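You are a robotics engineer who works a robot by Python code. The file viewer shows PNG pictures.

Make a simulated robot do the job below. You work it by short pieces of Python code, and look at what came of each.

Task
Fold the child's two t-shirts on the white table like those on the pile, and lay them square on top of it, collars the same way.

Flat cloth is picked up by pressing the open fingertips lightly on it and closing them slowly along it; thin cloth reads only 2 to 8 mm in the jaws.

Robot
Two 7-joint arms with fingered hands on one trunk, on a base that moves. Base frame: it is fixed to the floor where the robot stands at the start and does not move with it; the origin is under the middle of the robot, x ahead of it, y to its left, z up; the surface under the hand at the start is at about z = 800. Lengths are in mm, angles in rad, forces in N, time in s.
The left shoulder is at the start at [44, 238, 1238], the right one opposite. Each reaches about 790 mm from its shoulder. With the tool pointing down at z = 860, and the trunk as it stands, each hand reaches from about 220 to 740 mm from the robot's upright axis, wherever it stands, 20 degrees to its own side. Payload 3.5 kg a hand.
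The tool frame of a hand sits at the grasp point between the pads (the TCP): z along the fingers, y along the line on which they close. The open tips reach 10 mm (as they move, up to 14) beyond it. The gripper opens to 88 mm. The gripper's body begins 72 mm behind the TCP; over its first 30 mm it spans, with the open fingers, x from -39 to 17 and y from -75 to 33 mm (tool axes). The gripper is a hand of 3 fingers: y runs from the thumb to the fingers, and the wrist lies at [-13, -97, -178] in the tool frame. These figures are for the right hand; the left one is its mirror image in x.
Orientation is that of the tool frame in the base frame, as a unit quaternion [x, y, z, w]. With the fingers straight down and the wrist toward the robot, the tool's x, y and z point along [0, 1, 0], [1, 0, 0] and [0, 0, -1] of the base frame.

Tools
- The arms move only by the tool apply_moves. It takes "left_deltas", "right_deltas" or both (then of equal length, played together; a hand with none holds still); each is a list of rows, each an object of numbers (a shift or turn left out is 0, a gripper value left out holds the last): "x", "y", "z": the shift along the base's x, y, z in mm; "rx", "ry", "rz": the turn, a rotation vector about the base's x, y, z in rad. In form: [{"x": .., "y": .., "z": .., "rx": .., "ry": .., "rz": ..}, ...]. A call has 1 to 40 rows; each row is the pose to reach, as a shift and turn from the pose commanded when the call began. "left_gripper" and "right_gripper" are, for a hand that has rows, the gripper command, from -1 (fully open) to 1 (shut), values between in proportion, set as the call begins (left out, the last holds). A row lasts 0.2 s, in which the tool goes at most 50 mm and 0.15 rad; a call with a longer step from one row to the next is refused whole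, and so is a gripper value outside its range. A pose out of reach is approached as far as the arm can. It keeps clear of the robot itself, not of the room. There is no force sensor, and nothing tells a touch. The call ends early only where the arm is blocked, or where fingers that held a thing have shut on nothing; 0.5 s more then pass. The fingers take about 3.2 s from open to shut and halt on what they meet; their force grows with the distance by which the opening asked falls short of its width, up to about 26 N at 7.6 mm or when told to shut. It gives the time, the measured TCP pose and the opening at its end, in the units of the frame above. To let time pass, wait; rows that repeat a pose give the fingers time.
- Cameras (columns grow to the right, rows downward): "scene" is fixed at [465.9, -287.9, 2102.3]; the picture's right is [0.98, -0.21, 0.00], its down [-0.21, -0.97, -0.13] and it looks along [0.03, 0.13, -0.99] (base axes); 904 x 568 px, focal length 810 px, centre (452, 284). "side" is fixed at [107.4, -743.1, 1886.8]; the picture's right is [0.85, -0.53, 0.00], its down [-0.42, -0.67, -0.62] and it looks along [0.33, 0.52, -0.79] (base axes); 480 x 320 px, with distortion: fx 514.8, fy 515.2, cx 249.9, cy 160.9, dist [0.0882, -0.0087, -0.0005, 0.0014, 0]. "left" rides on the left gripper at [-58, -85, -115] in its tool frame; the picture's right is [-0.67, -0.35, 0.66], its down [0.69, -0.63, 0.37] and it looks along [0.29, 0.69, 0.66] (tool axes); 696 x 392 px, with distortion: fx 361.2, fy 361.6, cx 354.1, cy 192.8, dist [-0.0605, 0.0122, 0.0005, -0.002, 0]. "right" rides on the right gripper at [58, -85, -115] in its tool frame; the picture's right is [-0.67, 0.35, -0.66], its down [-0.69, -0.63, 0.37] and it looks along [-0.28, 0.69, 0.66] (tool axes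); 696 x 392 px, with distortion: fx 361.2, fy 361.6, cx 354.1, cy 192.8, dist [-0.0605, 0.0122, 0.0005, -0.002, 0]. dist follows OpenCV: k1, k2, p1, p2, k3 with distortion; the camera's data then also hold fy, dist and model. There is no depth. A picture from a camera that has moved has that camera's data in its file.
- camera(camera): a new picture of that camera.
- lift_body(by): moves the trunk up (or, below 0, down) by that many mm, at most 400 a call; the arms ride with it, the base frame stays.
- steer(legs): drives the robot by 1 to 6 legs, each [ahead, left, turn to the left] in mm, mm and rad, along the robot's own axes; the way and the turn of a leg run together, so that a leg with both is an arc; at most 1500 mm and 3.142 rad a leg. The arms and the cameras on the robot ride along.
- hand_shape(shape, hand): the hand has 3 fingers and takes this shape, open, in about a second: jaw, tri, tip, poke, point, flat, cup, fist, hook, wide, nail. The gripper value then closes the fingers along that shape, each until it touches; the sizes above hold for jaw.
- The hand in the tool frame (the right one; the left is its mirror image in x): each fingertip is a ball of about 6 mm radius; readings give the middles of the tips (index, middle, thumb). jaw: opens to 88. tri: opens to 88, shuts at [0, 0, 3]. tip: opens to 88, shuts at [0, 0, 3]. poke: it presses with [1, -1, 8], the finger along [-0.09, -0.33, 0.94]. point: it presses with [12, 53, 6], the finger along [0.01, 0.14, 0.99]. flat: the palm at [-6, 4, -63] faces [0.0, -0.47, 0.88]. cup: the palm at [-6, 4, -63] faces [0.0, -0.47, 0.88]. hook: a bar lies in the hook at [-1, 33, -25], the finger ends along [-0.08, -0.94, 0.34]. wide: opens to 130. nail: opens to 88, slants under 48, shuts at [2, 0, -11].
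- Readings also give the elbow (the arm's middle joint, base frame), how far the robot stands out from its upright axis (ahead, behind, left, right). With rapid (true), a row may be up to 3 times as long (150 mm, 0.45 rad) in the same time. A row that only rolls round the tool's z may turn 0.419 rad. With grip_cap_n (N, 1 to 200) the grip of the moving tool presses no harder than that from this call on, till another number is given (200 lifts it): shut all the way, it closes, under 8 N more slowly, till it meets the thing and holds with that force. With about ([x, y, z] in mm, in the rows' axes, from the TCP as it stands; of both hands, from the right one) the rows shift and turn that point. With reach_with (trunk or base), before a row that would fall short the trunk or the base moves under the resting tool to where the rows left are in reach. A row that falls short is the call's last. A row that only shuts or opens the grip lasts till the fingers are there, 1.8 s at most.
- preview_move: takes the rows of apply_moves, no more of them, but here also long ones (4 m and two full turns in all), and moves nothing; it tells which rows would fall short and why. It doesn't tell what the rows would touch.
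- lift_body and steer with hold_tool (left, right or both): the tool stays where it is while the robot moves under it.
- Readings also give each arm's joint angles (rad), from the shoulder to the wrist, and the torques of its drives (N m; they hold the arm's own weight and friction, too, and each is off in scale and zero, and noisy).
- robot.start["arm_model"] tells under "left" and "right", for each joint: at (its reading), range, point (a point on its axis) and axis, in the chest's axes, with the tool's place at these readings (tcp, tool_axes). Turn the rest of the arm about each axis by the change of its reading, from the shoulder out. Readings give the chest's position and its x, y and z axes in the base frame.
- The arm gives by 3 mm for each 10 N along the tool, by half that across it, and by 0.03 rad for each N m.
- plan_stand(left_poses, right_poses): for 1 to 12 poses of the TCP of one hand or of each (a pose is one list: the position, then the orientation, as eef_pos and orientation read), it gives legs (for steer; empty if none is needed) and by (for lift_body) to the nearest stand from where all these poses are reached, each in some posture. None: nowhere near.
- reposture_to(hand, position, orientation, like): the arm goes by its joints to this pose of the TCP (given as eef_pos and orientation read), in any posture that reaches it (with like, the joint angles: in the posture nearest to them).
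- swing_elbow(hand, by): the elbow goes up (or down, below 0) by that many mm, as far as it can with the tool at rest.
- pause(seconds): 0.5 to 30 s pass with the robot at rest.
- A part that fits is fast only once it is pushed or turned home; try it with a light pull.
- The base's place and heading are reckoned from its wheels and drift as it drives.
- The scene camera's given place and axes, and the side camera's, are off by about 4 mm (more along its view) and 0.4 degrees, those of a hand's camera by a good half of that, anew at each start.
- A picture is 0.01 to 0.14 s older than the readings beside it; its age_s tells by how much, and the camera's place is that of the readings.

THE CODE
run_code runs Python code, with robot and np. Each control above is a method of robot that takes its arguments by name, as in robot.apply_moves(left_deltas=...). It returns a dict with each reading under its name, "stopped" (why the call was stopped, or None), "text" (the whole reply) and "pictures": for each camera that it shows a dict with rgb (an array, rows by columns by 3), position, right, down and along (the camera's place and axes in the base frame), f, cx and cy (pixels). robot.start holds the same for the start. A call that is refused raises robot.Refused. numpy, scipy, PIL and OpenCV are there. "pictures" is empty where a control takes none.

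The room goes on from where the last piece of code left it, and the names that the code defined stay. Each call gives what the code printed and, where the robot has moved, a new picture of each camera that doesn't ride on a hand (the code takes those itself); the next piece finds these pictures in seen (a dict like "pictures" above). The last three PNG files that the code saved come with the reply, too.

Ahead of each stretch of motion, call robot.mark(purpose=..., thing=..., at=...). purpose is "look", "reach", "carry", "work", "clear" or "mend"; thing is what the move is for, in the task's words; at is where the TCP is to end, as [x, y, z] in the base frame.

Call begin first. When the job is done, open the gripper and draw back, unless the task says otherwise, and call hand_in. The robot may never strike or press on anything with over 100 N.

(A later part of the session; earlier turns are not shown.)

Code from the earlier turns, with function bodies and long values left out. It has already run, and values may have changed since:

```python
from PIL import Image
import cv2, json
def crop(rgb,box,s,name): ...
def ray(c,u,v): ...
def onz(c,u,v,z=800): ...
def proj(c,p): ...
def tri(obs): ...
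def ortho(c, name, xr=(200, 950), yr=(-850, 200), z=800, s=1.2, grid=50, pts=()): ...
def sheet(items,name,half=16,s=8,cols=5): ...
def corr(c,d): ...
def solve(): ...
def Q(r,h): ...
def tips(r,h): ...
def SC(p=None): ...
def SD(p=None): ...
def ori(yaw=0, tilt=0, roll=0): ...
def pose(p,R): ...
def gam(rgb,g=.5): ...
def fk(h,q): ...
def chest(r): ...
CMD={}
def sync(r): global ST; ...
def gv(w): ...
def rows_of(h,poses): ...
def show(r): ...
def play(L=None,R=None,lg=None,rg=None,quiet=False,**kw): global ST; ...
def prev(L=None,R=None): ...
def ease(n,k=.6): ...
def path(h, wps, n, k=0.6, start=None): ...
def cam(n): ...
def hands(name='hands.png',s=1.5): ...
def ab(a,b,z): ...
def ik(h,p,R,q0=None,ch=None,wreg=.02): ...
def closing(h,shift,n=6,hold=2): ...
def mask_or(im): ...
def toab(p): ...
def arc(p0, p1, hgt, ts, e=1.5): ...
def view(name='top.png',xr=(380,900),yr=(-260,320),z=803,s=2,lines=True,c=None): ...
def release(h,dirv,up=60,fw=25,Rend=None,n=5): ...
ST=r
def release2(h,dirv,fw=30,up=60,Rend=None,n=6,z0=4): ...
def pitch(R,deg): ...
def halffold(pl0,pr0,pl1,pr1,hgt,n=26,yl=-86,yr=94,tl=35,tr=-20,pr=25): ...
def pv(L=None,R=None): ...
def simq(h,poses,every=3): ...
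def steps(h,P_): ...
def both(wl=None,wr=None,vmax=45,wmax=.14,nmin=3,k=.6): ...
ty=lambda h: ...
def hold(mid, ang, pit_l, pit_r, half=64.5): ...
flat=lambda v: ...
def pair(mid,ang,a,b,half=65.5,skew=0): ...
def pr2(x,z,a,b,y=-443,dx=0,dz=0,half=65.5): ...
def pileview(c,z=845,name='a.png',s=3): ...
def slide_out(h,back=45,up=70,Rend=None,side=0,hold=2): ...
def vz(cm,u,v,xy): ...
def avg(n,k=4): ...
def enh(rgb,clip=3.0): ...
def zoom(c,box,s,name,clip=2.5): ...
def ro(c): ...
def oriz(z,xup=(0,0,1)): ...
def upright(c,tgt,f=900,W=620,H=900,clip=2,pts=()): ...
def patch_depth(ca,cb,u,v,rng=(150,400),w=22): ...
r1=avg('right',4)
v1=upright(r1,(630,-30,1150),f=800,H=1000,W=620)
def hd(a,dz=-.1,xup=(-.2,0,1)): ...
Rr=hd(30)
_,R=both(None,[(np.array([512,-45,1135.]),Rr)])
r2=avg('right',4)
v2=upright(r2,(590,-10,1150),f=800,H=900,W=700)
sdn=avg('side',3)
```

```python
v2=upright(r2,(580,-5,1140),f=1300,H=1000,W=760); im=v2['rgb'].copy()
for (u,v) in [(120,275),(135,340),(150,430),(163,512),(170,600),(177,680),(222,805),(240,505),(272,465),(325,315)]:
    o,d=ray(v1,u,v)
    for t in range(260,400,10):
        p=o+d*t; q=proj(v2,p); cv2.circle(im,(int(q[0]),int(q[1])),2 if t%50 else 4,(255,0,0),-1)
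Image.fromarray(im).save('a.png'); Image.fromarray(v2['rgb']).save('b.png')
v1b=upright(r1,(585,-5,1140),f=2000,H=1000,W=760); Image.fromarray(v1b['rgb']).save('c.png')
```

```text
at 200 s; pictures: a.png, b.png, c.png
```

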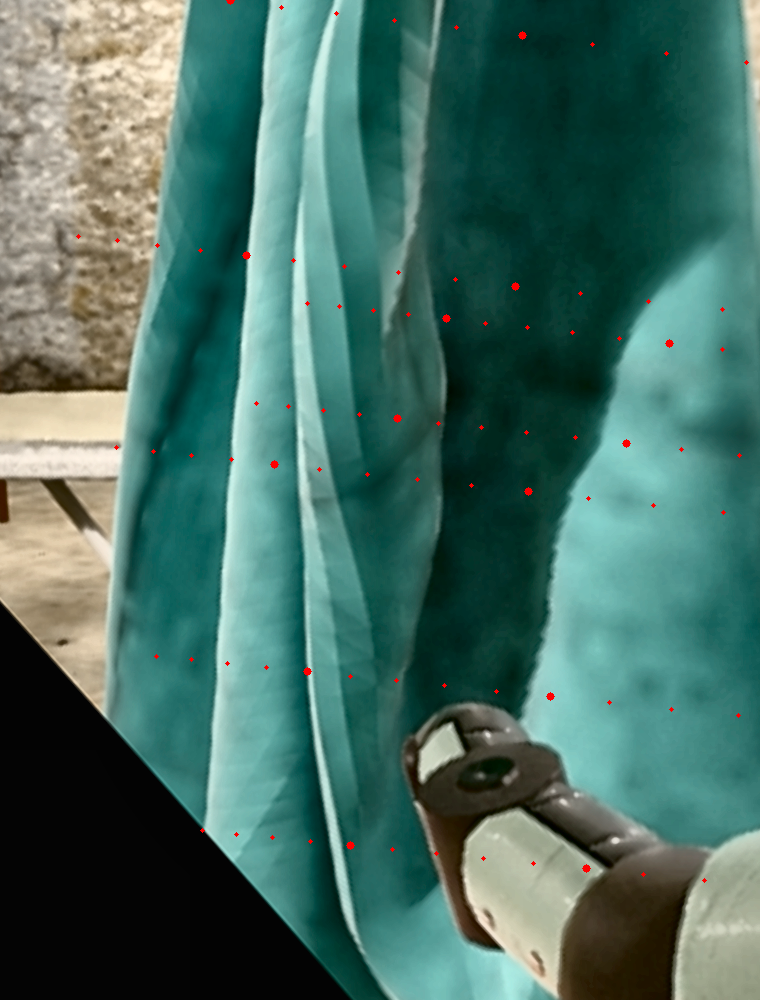

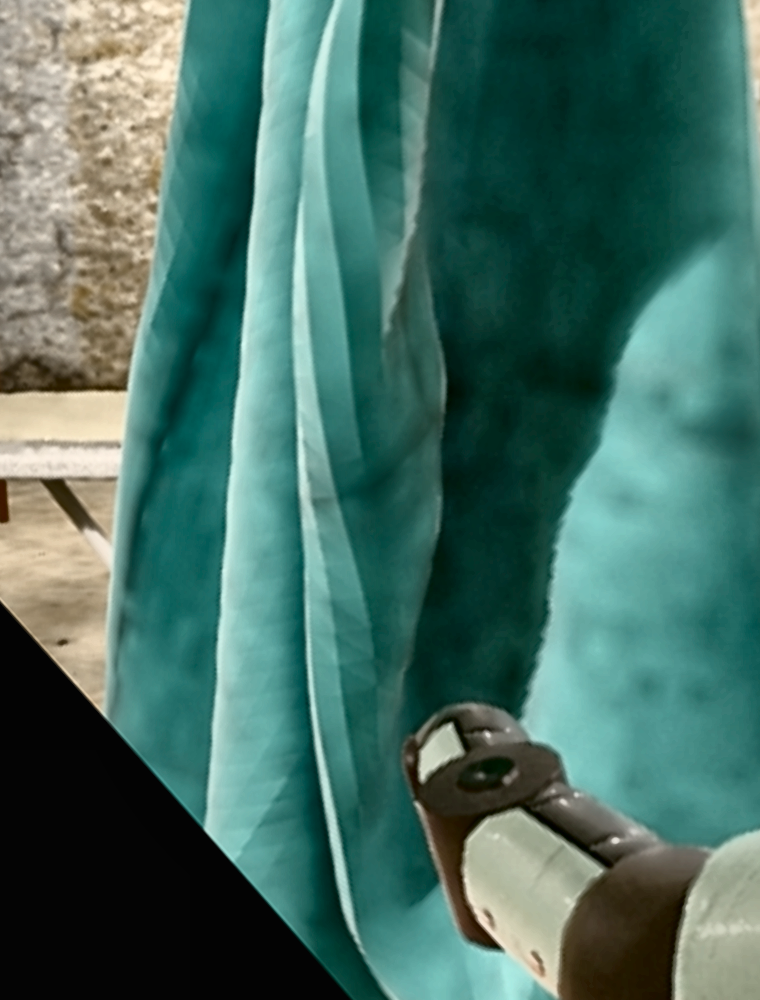

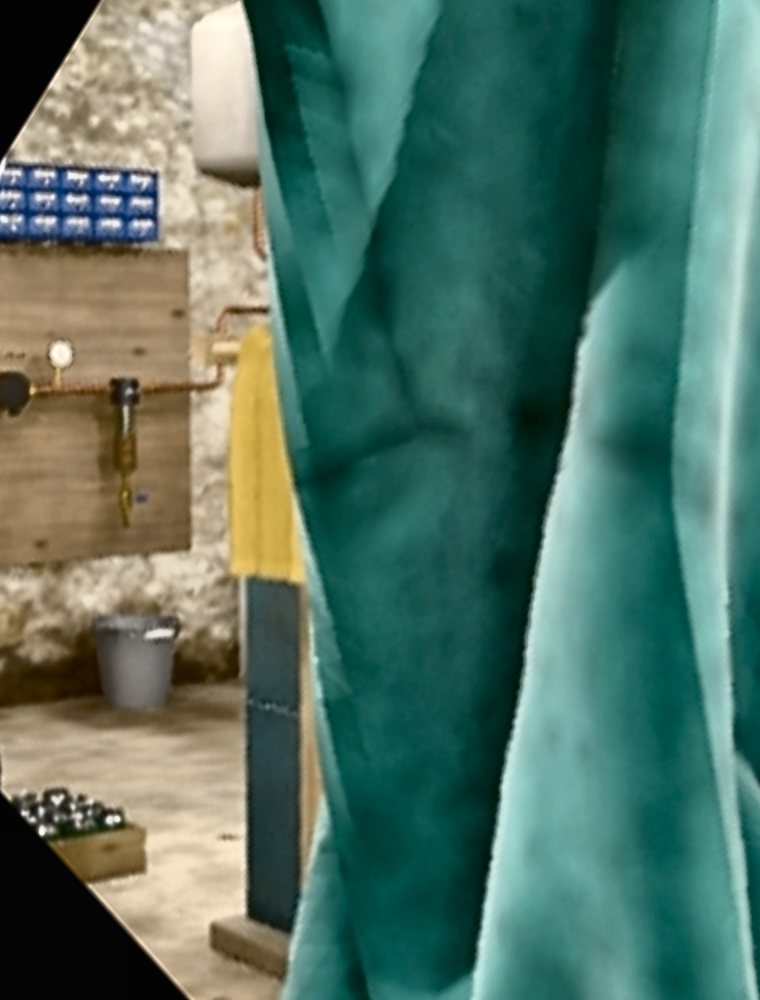

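```python
for a_,b_ in [((297,492),(303,500)),((325,475),(360,490)),((410,428),(432,430)),((530,415),(560,388)),((610,445),(700,420)),((328,355),(385,345))]:
    p,e=tri([(v1b,*a_),(v2,*b_)]); print(p.round(1),e)
for (u,v) in [(330,560),(370,560),(410,560),(480,560),(520,560),(600,560),(680,560),(260,560),(180,560)]:
    print((u,v),patch_depth(v2,v1b,u,v,(170,330),w=25))
```

```text
[ 576.4    7.4 1140.8] [array([-0.2,  0.7]), array([ 0.1, -0.7])]
[ 575.6   -2.2 1143.6] [array([-1.3,  4.7]), array([ 0.6, -4.9])]
[ 584.9  -13.4 1151.7] [array([-1. ,  4.2]), array([ 0.5, -4.2])]
[ 593.2  -34.8 1156. ] [array([ 1.2, -6. ]), array([-0.7,  5.6])]
[ 589.3  -58.1 1152. ] [array([ 0.8, -3.7]), array([-0.4,  3.3])]
[ 574.1   -6.1 1165.5] [array([ 1.3, -7.3]), array([-0.8,  7.7])]
(330, 560) (array([ 646.,   11., 1108.]), np.float64(0.88))
(370, 560) (array([ 683.,    6., 1097.]), np.float64(0.84))
(410, 560) (array([ 582.,  -10., 1129.]), np.float64(0.48))
(480, 560) (array([ 607.,  -22., 1121.]), np.float64(0.68))
(520, 560) (array([ 597.,  -29., 1125.]), np.float64(0.89))
(600, 560) (array([ 563.,  -40., 1136.]), np.float64(0.74))
(680, 560) (array([ 561.,  -52., 1137.]), np.float64(0.91))
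(260, 560) (array([ 635.,   25., 1111.]), np.float64(0.95))
(180, 560) (array([ 642.,   44., 1108.]), np.float64(0.72))
at 200 s; pictures: none, as the robot has not moved
```

```python
print(ST['right_joint angles'],ST['left_joint angles'])
for a in (15,5,-5):
  for dz in (-.1,.15):
    Rr=hd(a,dz); G=np.array([598,-4,1130.])
    _,R=both(None,[(np.array([545,0,1130.]),Rr),(G,Rr)])
    t=robot.preview_move(right_deltas=rows_of('right',R))['text']
    print(a,dz,t[:500]); simq('right',R,every=60)
```

```text
[0.464, -0.035, -0.682, 2.166, -0.44, -1.58, 2.56] [1.895, 0.162, -0.648, 0.988, 0.99, -2.721, 3.032]
15 -0.1 every row is in reach
right fingertips at the last pose, as now bent (base frame): [[608.0, -30.0, 1136.0], [607.0, -31.0, 1122.0], [592.0, 21.0, 1129.0]]
right 3 [ 0.73 -0.27 -0.54  1.58 -0.67 -1.64  2.88] 0.0 [ 242. -149.  985.]
15 0.15 right hand would fall short: row 4, 5, 6 (row 4: the arm would meet the robot's body; short by 17.0 mm and 0.087 rad; another posture of the arm reaches the last pose; with reach_with the robot looks for a place from which the rows are in reach)
right fingertips at the last pose, as now bent (base frame): [[606.0, -30.0, 1137.0], [609.0, -31.0, 1123.0], [593.0, 21.0, 1129.0]]
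right 5 [ 0.58 -0.37 -0.45  1.54 -1.15 -1.24  2.97] 10.3 [ 202. -130.  970.]
5 -0.1 right hand would fall short: row 3, 4, 5, 6 (row 3: the arm would meet the robot's body; short by 17.0 mm and 0.14 rad; another posture of the arm reaches the last pose; with reach_with the robot looks for a place from which the rows are in reach)
right fingertips at the last pose, as now bent (base frame): [[603.0, -32.0, 1135.0], [602.0, -32.0, 1121.0], [597.0, 22.0, 1129.0]]
right 5 [ 0.77 -0.37 -0.46  1.47 -0.78 -1.74  2.97] 11.1 [ 238. -120. 1000.]
5 0.15 right hand would fall short: row 4, 5, 6, 7 (row 4: the arm would meet the robot's body; short by 12.0 mm and 0.122 rad; another posture of the arm reaches the last pose; with reach_with the robot looks for a place from which the rows are in reach)
right fingertips at the last pose, as now bent (base frame): [[602.0, -32.0, 1136.0], [604.0, -32.0, 1122.0], [597.0, 22.0, 1130.0]]
right 6 [ 0.63 -0.37 -0.45  1.54 -1.08 -1.43  2.97] 40.3 [ 212. -127.  978.]
-5 -0.1 right hand would fall short: row 3, 4, 5, 6, 7, 8 (row 3: the arm would meet the robot's body; short by 5.0 mm and 0.052 rad; another posture of the arm reaches the last pose; with reach_with the robot looks for a place from which the rows are in reach)
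right fingertips at the last pose, as now bent (base frame): [[599.0, -32.0, 1134.0], [597.0, -32.0, 1120.0], [602.0, 22.0, 1130.0]]
right 7 [ 0.8  -0.37 -0.43  1.48 -0.77 -1.85  2.97] 50.0 [ 243. -119. 1004.]
-5 0.15 right hand would fall short: row 4, 5, 6, 7, 8 (row 4: the arm would meet the robot's body; short by 9.0 mm and 0.105 rad; another posture of the arm reaches the last pose; with reach_with the robot looks for a place from which the rows are in reach)
right fingertips at the last pose, as now bent (base frame): [[597.0, -32.0, 1135.0], [599.0, -32.0, 1121.0], [602.0, 22.0, 1131.0]]
right 7 [ 0.68 -0.37 -0.45  1.54 -1.04 -1.58  2.97] 72.6 [ 221. -125.  984.]
at 200 s; pictures: scene, side
```

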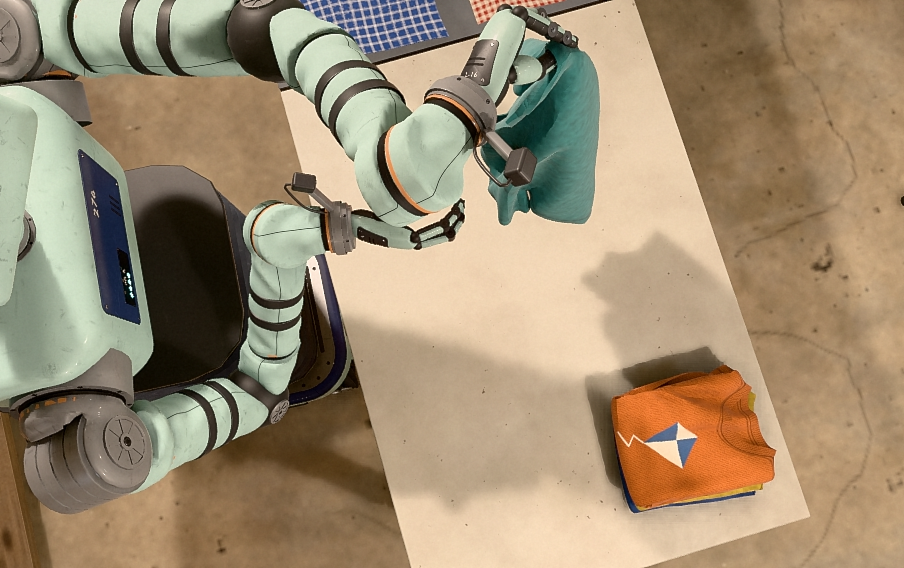

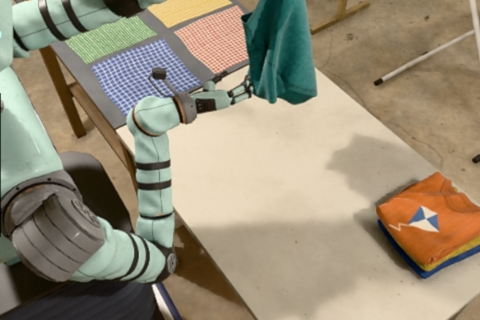

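```python
Rr=hd(15,-.12); G=np.array([597,-2,1128.])
_,R=both(None,[(np.array([552,-2,1130.]),Rr),(G,Rr)],vmax=28)
print(len(R),pv(None,R))
r=play(None,R)
r3=avg('right',4); print(r3['position'],r['right_fingertips'])
v3=upright(r3,(590,-5,1135),f=800,H=800,W=700); Image.fromarray(v3['rgb']).save('a.png')
sdn=avg('side',3); zoom(sdn,(190,0,330,120),6,'b.png')
```

```text
5 every row is in reach
t 201.5 stopped None
  left [640.1, -0.2, 1395.2] err [ 0.1 -0.2  0.2] rot 0.006 w 0.0 elbow [365.0, 113.0, 1301.0] tipz [1397.5 1386.8 1391.1]
  right [596.8, -3.1, 1127.7] err [-0.2 -1.1 -0.3] rot 0.002 w 41.3 elbow [268.0, -173.0, 995.0] tipz [1133.6 1121.  1125.9]
[ 469.7   54.9 1194.4] [[4.9, 27.3, 3.3], [-7.8, 27.2, 3.4], [-0.1, -26.6, 2.4]]
at 202 s; pictures: scene, side, a.png, b.png
```

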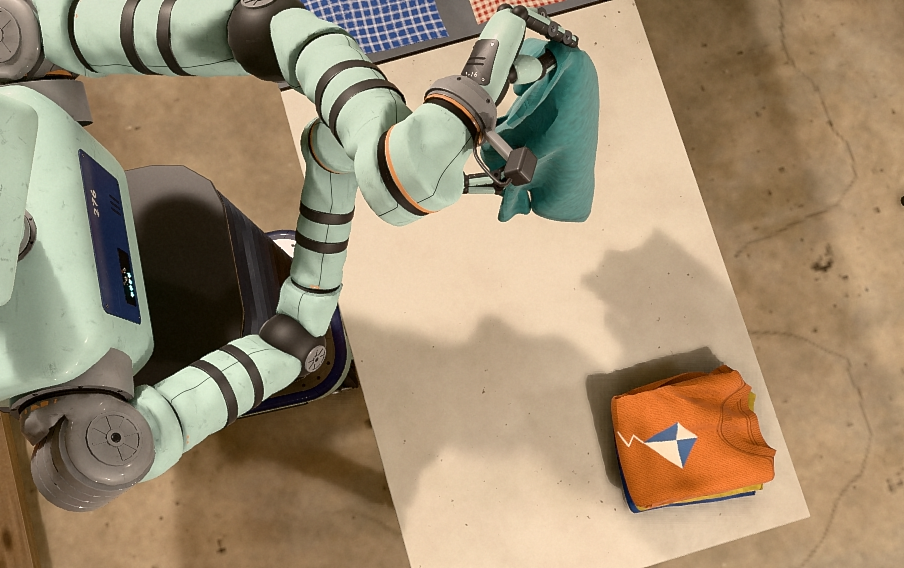

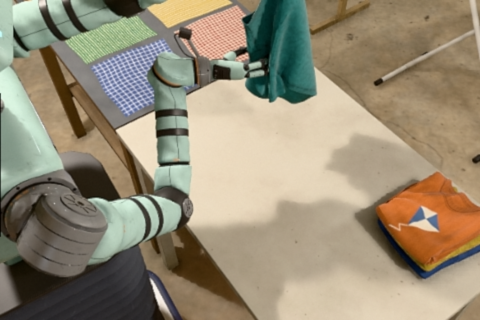

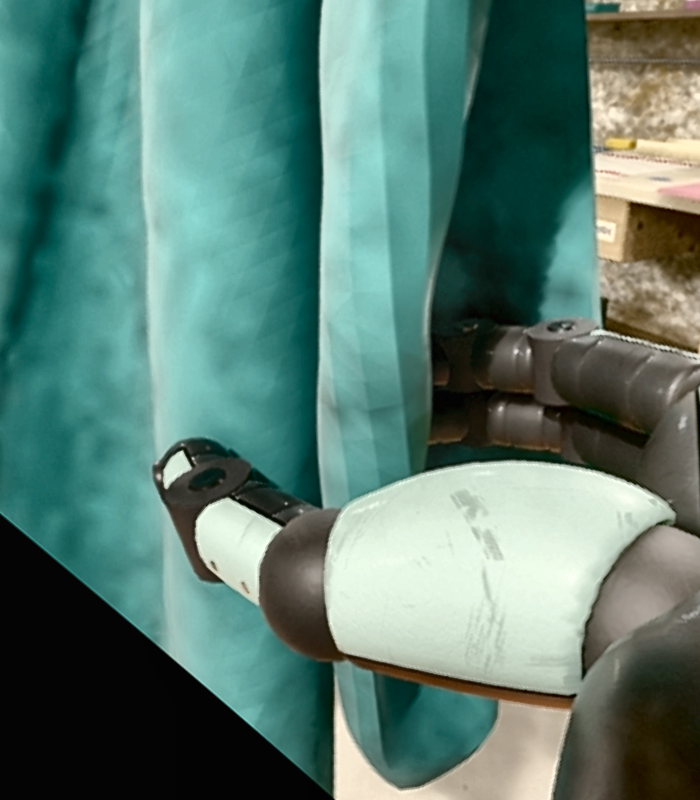

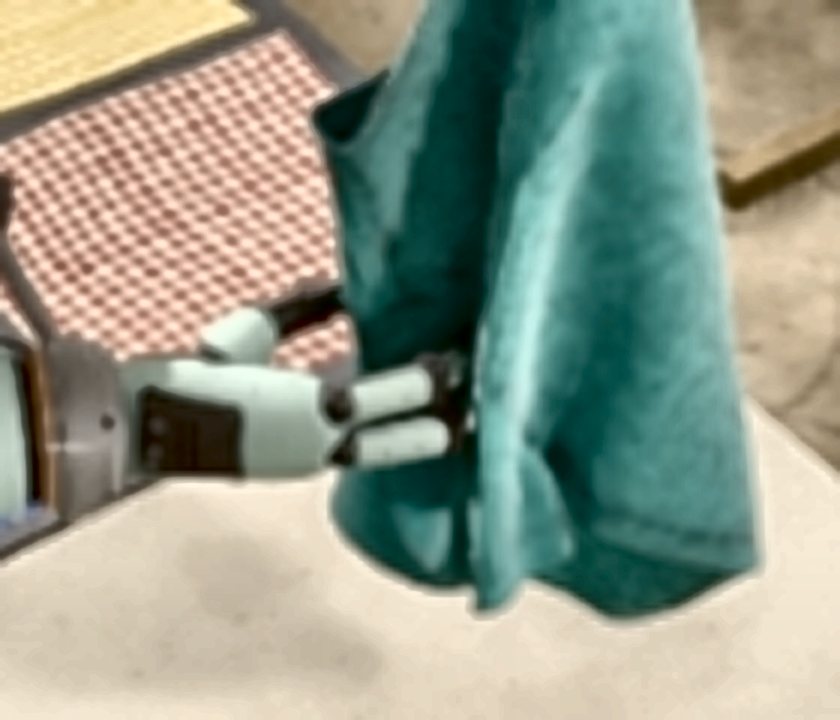

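```python
r=play(None,closing('right',(2,-3,0),n=4,hold=5),rg=1)
r4=avg('right',3)
v4=upright(r4,(590,-5,1135),f=800,H=800,W=700); Image.fromarray(v4['rgb']).save('a.png')
sdn=avg('side',3); zoom(sdn,(190,0,330,120),6,'b.png')
```

```text
t 206.6 stopped None
  left [639.8, -0.1, 1395.3] err [-0.2 -0.1  0.3] rot 0.006 w 0.0 elbow [365.0, 113.0, 1301.0] tipz [1397.6 1386.9 1391.2]
  right [598.5, -6.4, 1128.0] err [-0.5 -1.4  0. ] rot 0.002 w 0.0 elbow [268.0, -176.0, 995.0] tipz [1133.2 1118.4 1127.4]
at 207 s; pictures: scene, side, a.png, b.png
```

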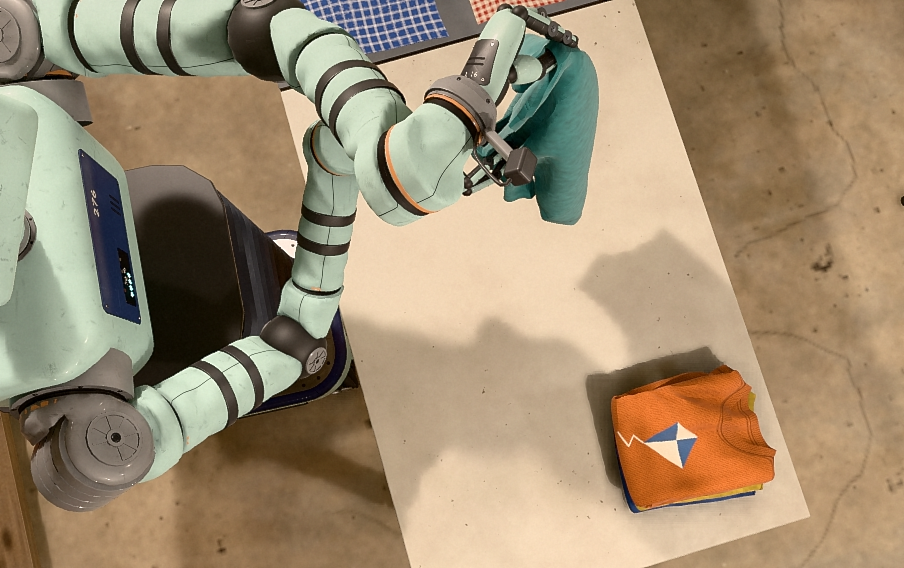

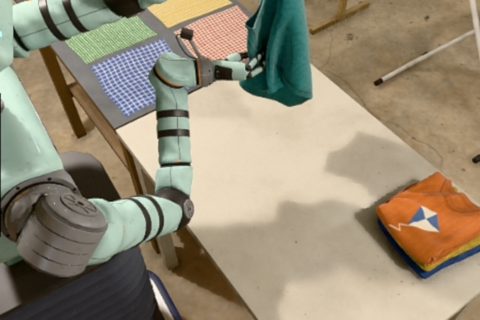

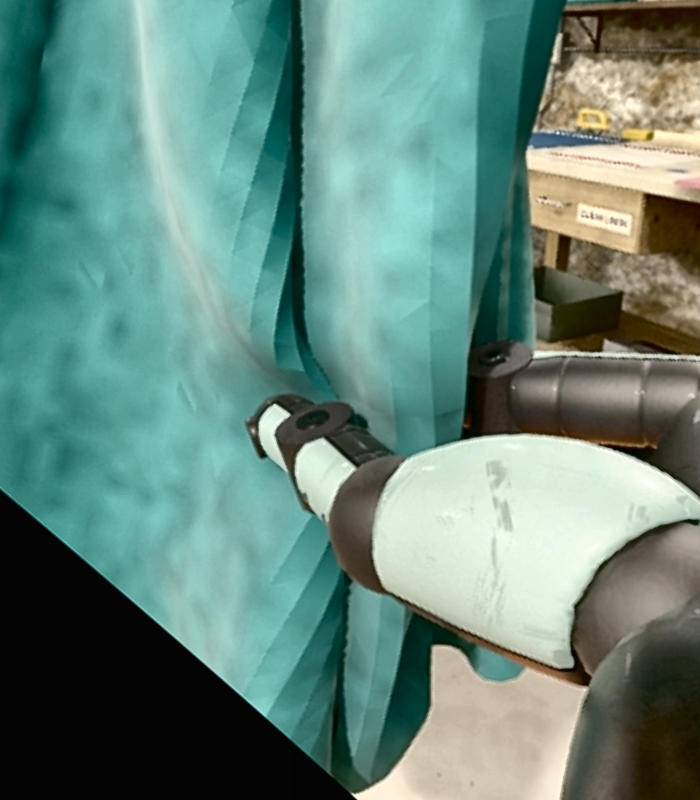

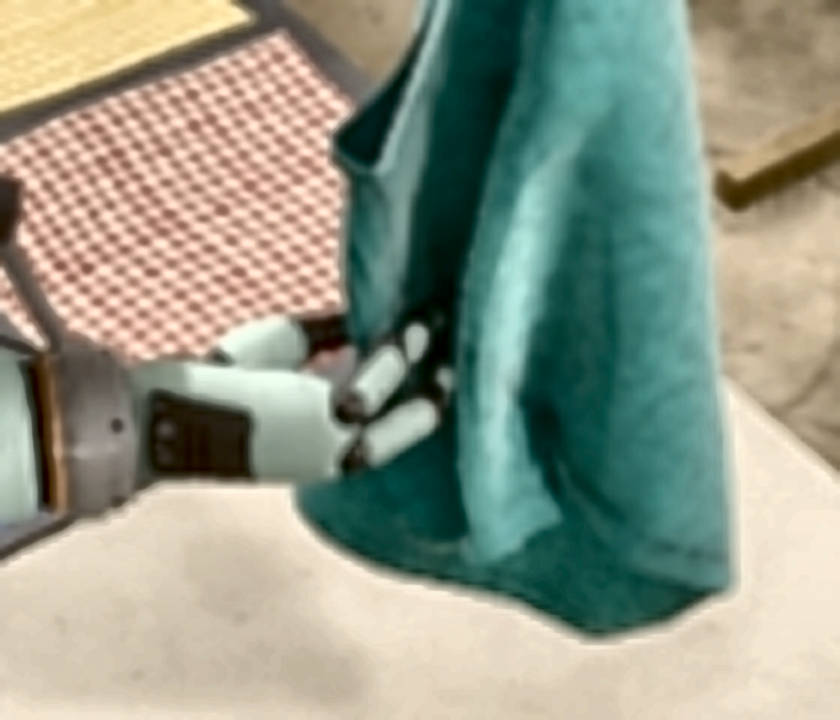

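```python
print(tri([(v2,226,560),(v3,152,400)]))
for (u,v) in [(165,380),(200,380),(250,380),(300,380),(340,380),(400,380),(100,380)]:
    print((u,v),patch_depth(v3,v2,u,v,(90,260),w=22))
Image.fromarray(enh(gam(r4['rgb'],.75),2)).resize((1392,784),Image.BICUBIC).save('a.png')
Image.fromarray(enh(gam(r3['rgb'],.75),2)).resize((1392,784),Image.BICUBIC).save('b.png')
```

```text
(array([ 616.40876038,   26.692434  , 1123.71513197]), [array([  9.4, -31.4]), array([-2.5, 32.3])])
(165, 380) (array([ 609.,   24., 1137.]), np.float64(0.89))
(200, 380) (array([ 600.,   20., 1140.]), np.float64(0.87))
(250, 380) (array([ 589.,   14., 1143.]), np.float64(0.79))
(300, 380) (array([ 687.,  -35., 1098.]), np.float64(0.59))
(340, 380) (array([ 577.,    3., 1145.]), np.float64(0.46))
(400, 380) (array([ 568.,   -3., 1147.]), np.float64(0.92))
(100, 380) (array([ 631.,   33., 1131.]), np.float64(0.69))
at 207 s; pictures: a.png, b.png
```

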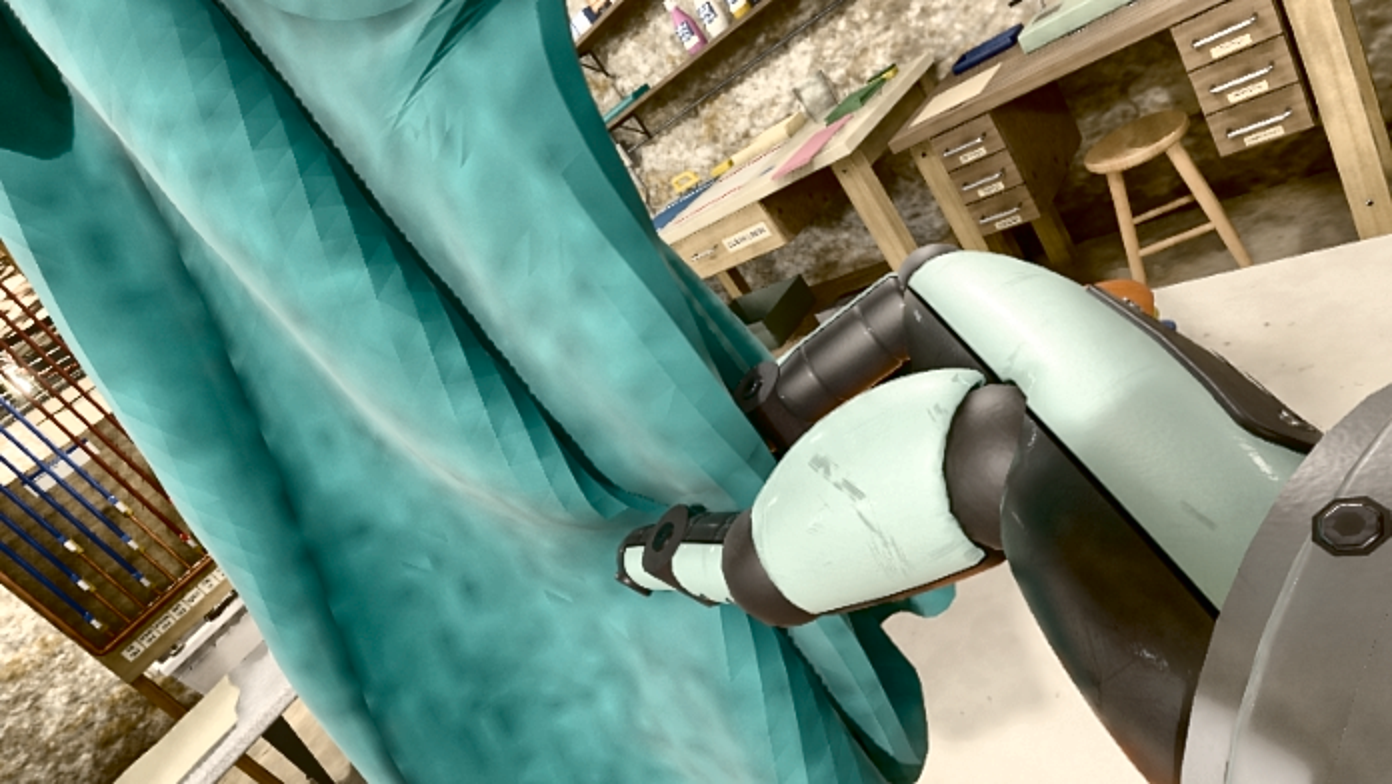

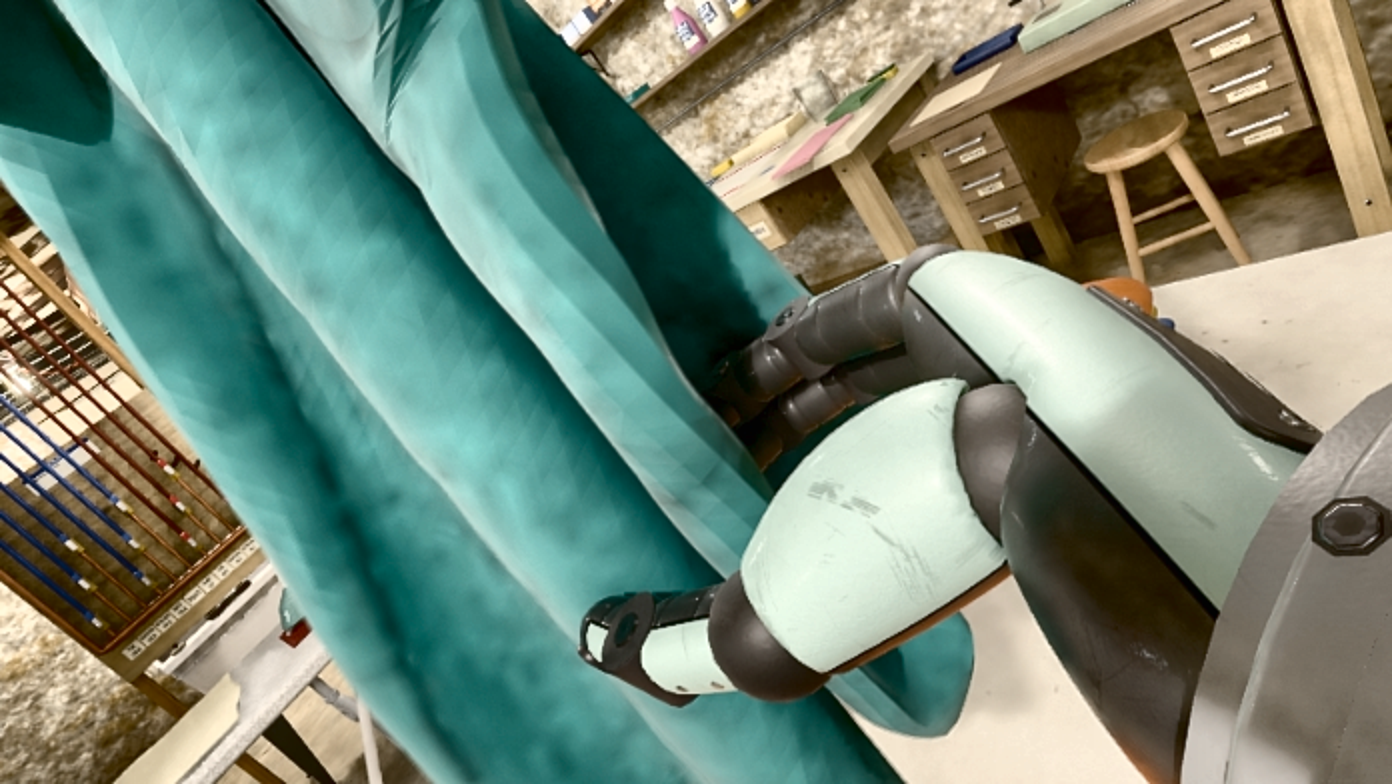

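```python
robot.mark(purpose='work',thing='teal t-shirt',at=[555,-65,1145])
_,R=both(None,[(np.array([555,-65,1145.]),hd(22,-.15))],vmax=30)
r=play(None,R)
r4=avg('right',3)
Image.fromarray(enh(gam(r4['rgb'],.75),2)).resize((1392,784),Image.BICUBIC).save('a.png')
sdn=avg('side',3); zoom(sdn,(190,0,330,120),6,'b.png')
```

```text
t 208.2 stopped None
  left [640.0, -0.4, 1395.2] err [ 0.  -0.4  0.2] rot 0.006 w 0.0 elbow [365.0, 113.0, 1301.0] tipz [1397.5 1386.8 1391.1]
  right [554.9, -67.1, 1145.2] err [-0.1 -2.1  0.2] rot 0.003 w 0.0 elbow [260.0, -248.0, 972.0] tipz [1150.3 1135.6 1144.2]
at 209 s; pictures: scene, side, a.png, b.png
```

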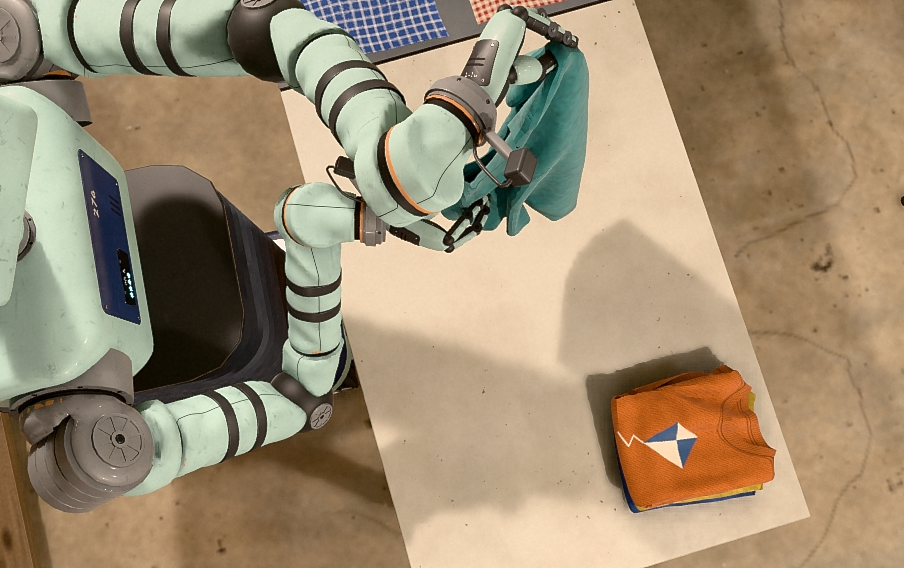

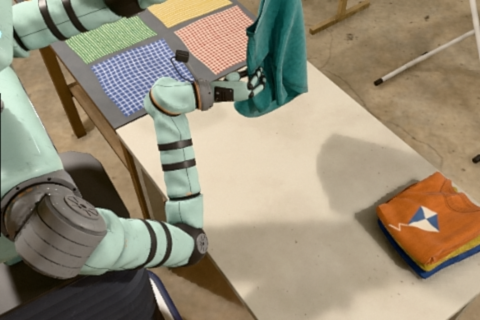

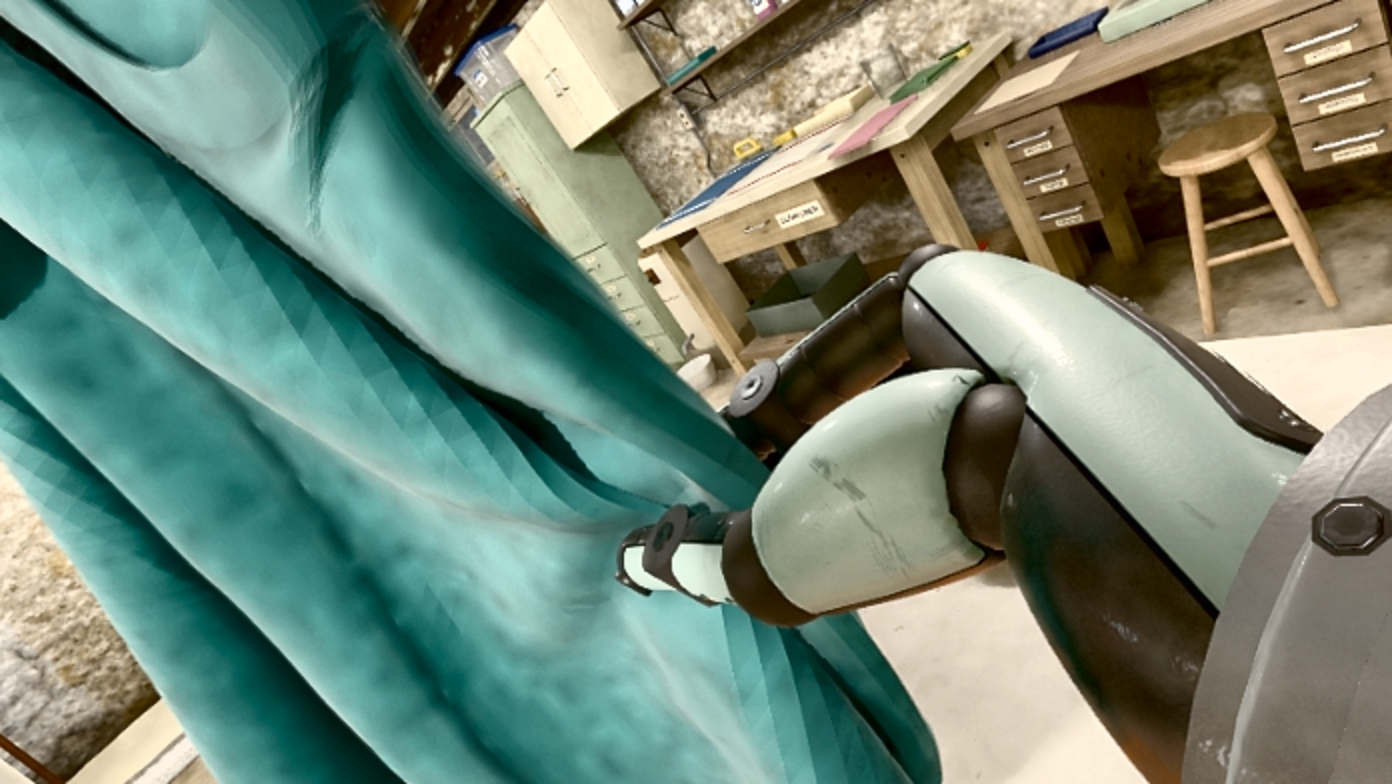

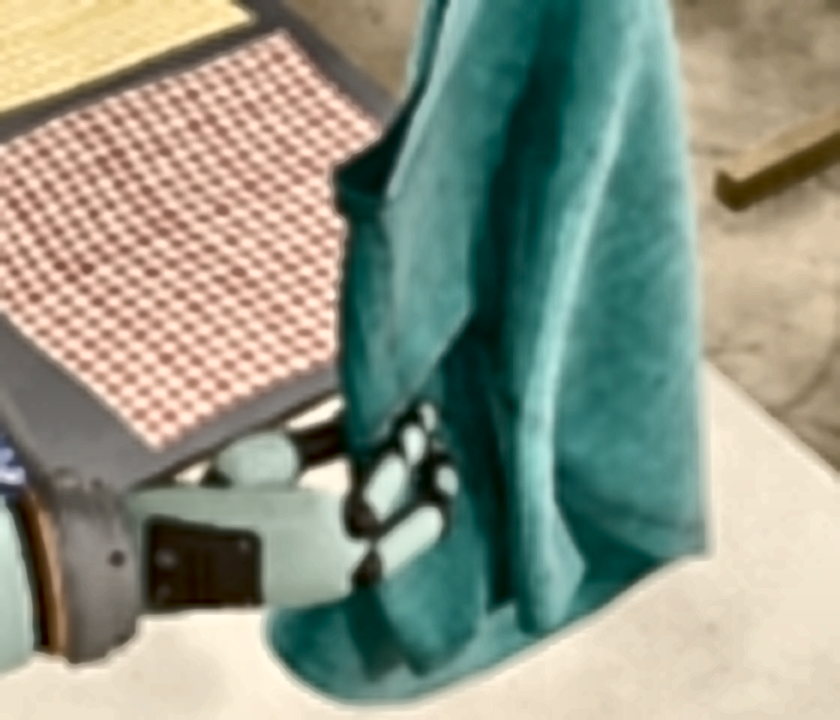

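```python
robot.mark(purpose='mend',thing='teal t-shirt',at=[585,-6,1128])
_,R=both(None,[(np.array([585,-6,1128.]),hd(16,-.12))],vmax=30)
print(pv(None,R))
r=play(None,R,quiet=True)
r=play(None,[CMD['right']]*7,rg=gv(34))
r5=avg('right',3)
v5=upright(r5,(585,-5,1135),f=800,H=800,W=700); Image.fromarray(v5['rgb']).save('a.png')
sdn=avg('side',3); zoom(sdn,(190,0,330,120),6,'b.png')
```

```text
every row is in reach
t 212.6 stopped None
  left [639.8, -0.2, 1395.3] err [-0.2 -0.2  0.3] rot 0.006 w 0.0 elbow [365.0, 113.0, 1301.0] tipz [1397.6 1386.9 1391.2]
  right [584.9, -7.6, 1128.2] err [-0.1 -1.6  0.2] rot 0.004 w 35.1 elbow [266.0, -185.0, 989.0] tipz [1133.4 1120.5 1126.2]
at 213 s; pictures: scene, side, a.png, b.png
```

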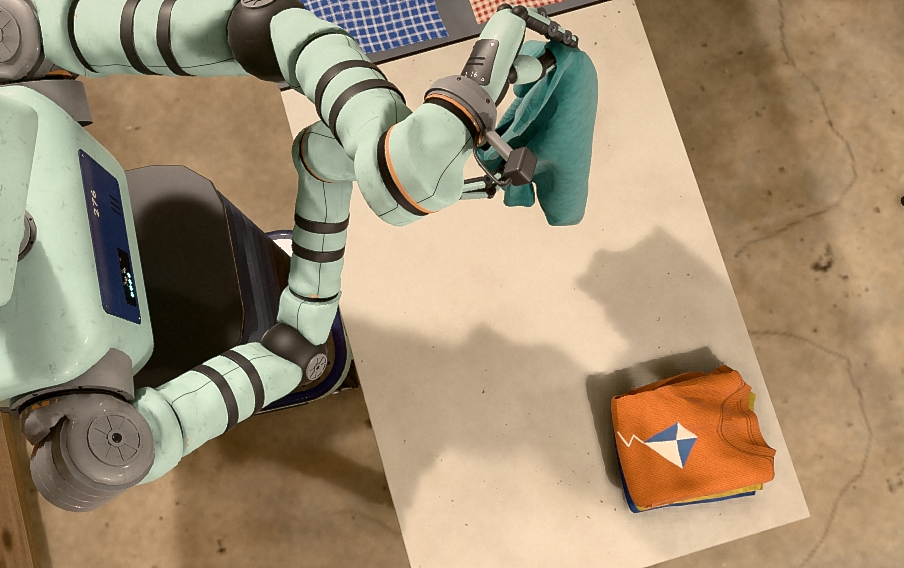

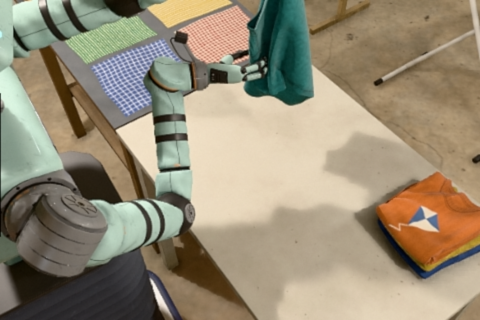

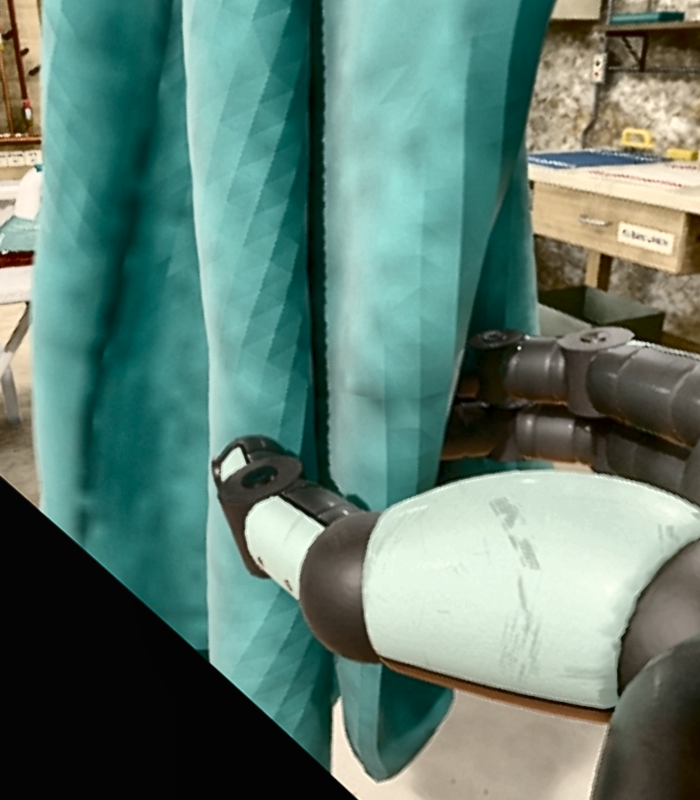

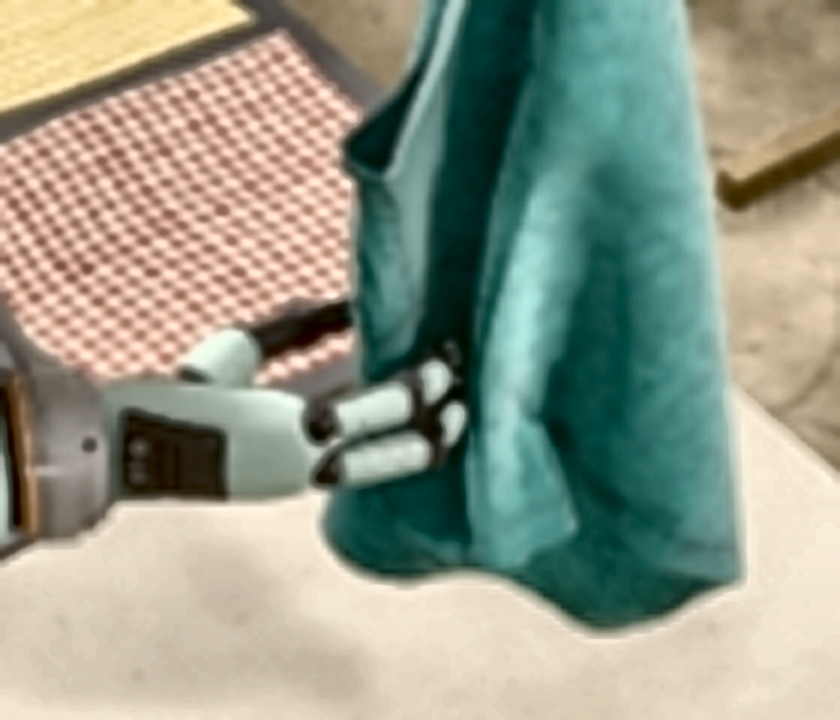

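```python
_,R=both(None,[(np.array([584,-8,1128.]),hd(24,-.12))],vmax=30)
r=play(None,R)
r6=avg('right',5)
v5=upright(r5,(585,-5,1135),f=800,H=800,W=700,clip=0); v6=upright(r6,(585,-5,1135),f=800,H=800,W=700,clip=0)
Image.fromarray(enh(gam(v6['rgb'],.75),2)).save('a.png')
print(v5['position'],v6['position'],tips(r,'right').round(1))
for v in (300,370):
  for u in (120,200,235,265,295,320,360,400,435):
    print((u,v),patch_depth(v5,v6,u,v,(100,260),w=18))
```

```text
t 215.0 stopped None
  left [639.9, -0.2, 1395.3] err [-0.1 -0.2  0.3] rot 0.006 w 0.0 elbow [365.0, 113.0, 1301.0] tipz [1397.6 1386.9 1391.2]
  right [583.3, -9.7, 1127.6] err [-0.7 -1.7 -0.4] rot 0.001 w 35.1 elbow [273.0, -220.0, 986.0] tipz [1133.3 1120.5 1125. ]
[ 456.7   47.9 1194.7] [ 448.    29.1 1191.9] [[ 596.   -29.1 1133.3]
 [ 594.7  -30.1 1120.5]
 [ 575.3   13.2 1125. ]]
(120, 300) (array([ 640.,   29., 1144.]), np.float64(0.99))
(200, 300) (array([ 614.,   16., 1149.]), np.float64(0.97))
(235, 300) (array([ 603.,   12., 1152.]), np.float64(0.93))
(265, 300) (array([ 598.,    7., 1152.]), np.float64(0.97))
(295, 300) (array([ 6.050e+02, -1.000e+00,  1.149e+03]), np.float64(0.94))
(320, 300) (array([ 605.,   -7., 1149.]), np.float64(0.98))
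(360, 300) (array([ 588.,   -8., 1153.]), np.float64(0.82))
(400, 300) (array([ 574.,  -10., 1157.]), np.float64(0.97))
(435, 300) (array([ 572.,  -15., 1157.]), np.float64(0.97))
(120, 370) (array([ 637.,   31., 1128.]), np.float64(0.98))
(200, 370) (array([ 612.,   18., 1135.]), np.float64(0.94))
(235, 370) (array([ 604.,   12., 1137.]), np.float64(0.96))
(265, 370) (array([ 596.,    8., 1139.]), np.float64(0.99))
(295, 370) (array([ 596.,    2., 1138.]), np.float64(0.94))
(320, 370) (array([ 604.,   -6., 1134.]), np.float64(0.98))
(360, 370) (array([ 588.,   -8., 1140.]), np.float64(0.91))
(400, 370) (array([ 576.,  -11., 1143.]), np.float64(0.97))
(435, 370) (array([ 572.,  -16., 1144.]), np.float64(0.96))
at 215 s; pictures: scene, side, a.png
```

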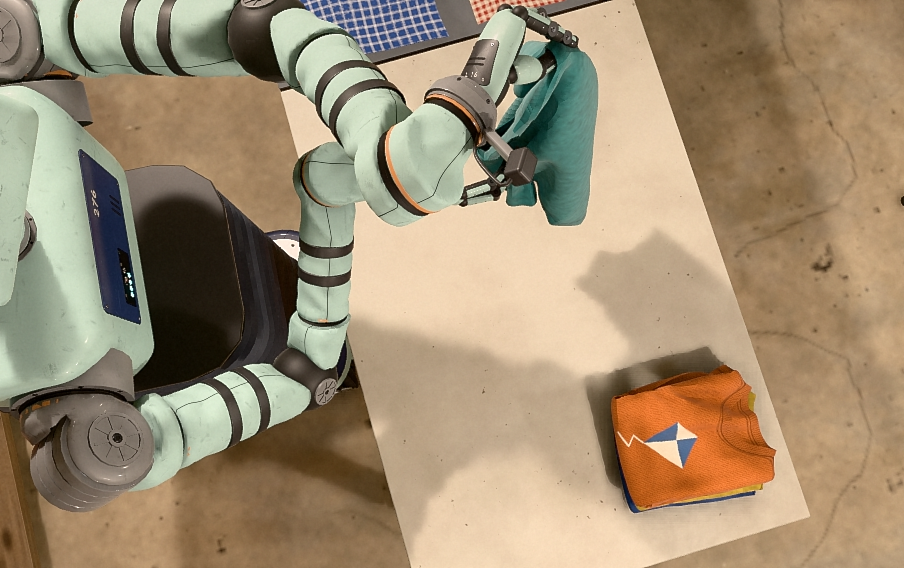

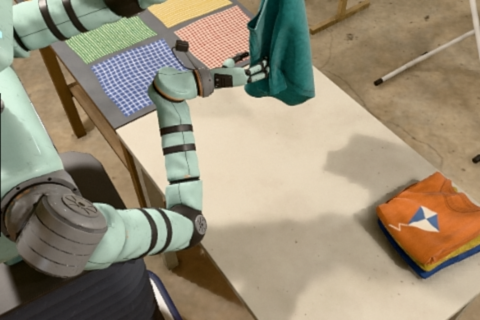

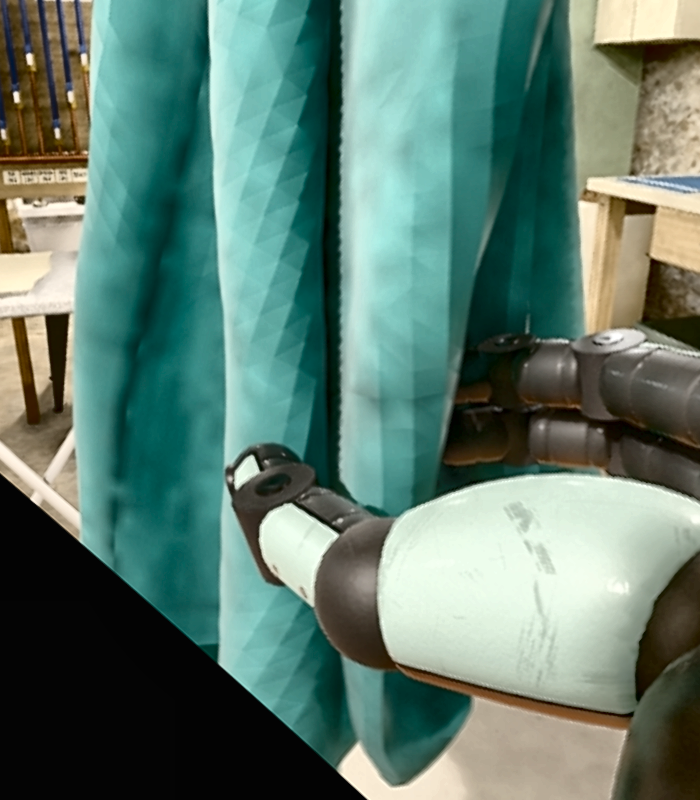

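```python
r=play(None,closing('right',(-1,-5,0),n=3,hold=5),rg=1)
r7=avg('right',3)
v7=upright(r7,(585,-5,1135),f=800,H=800,W=700); Image.fromarray(v7['rgb']).save('a.png')
sdn=avg('side',3); zoom(sdn,(190,0,330,120),6,'b.png')
```

```text
t 217.9 stopped None
  left [639.8, -0.4, 1395.3] err [-0.2 -0.4  0.3] rot 0.006 w 0.0 elbow [365.0, 113.0, 1301.0] tipz [1397.6 1386.9 1391.2]
  right [582.9, -14.6, 1128.0] err [-0.1 -1.6  0. ] rot 0.002 w 0.0 elbow [272.0, -223.0, 984.0] tipz [1133.3 1118.1 1126.7]
at 218 s; pictures: scene, side, a.png, b.png
```

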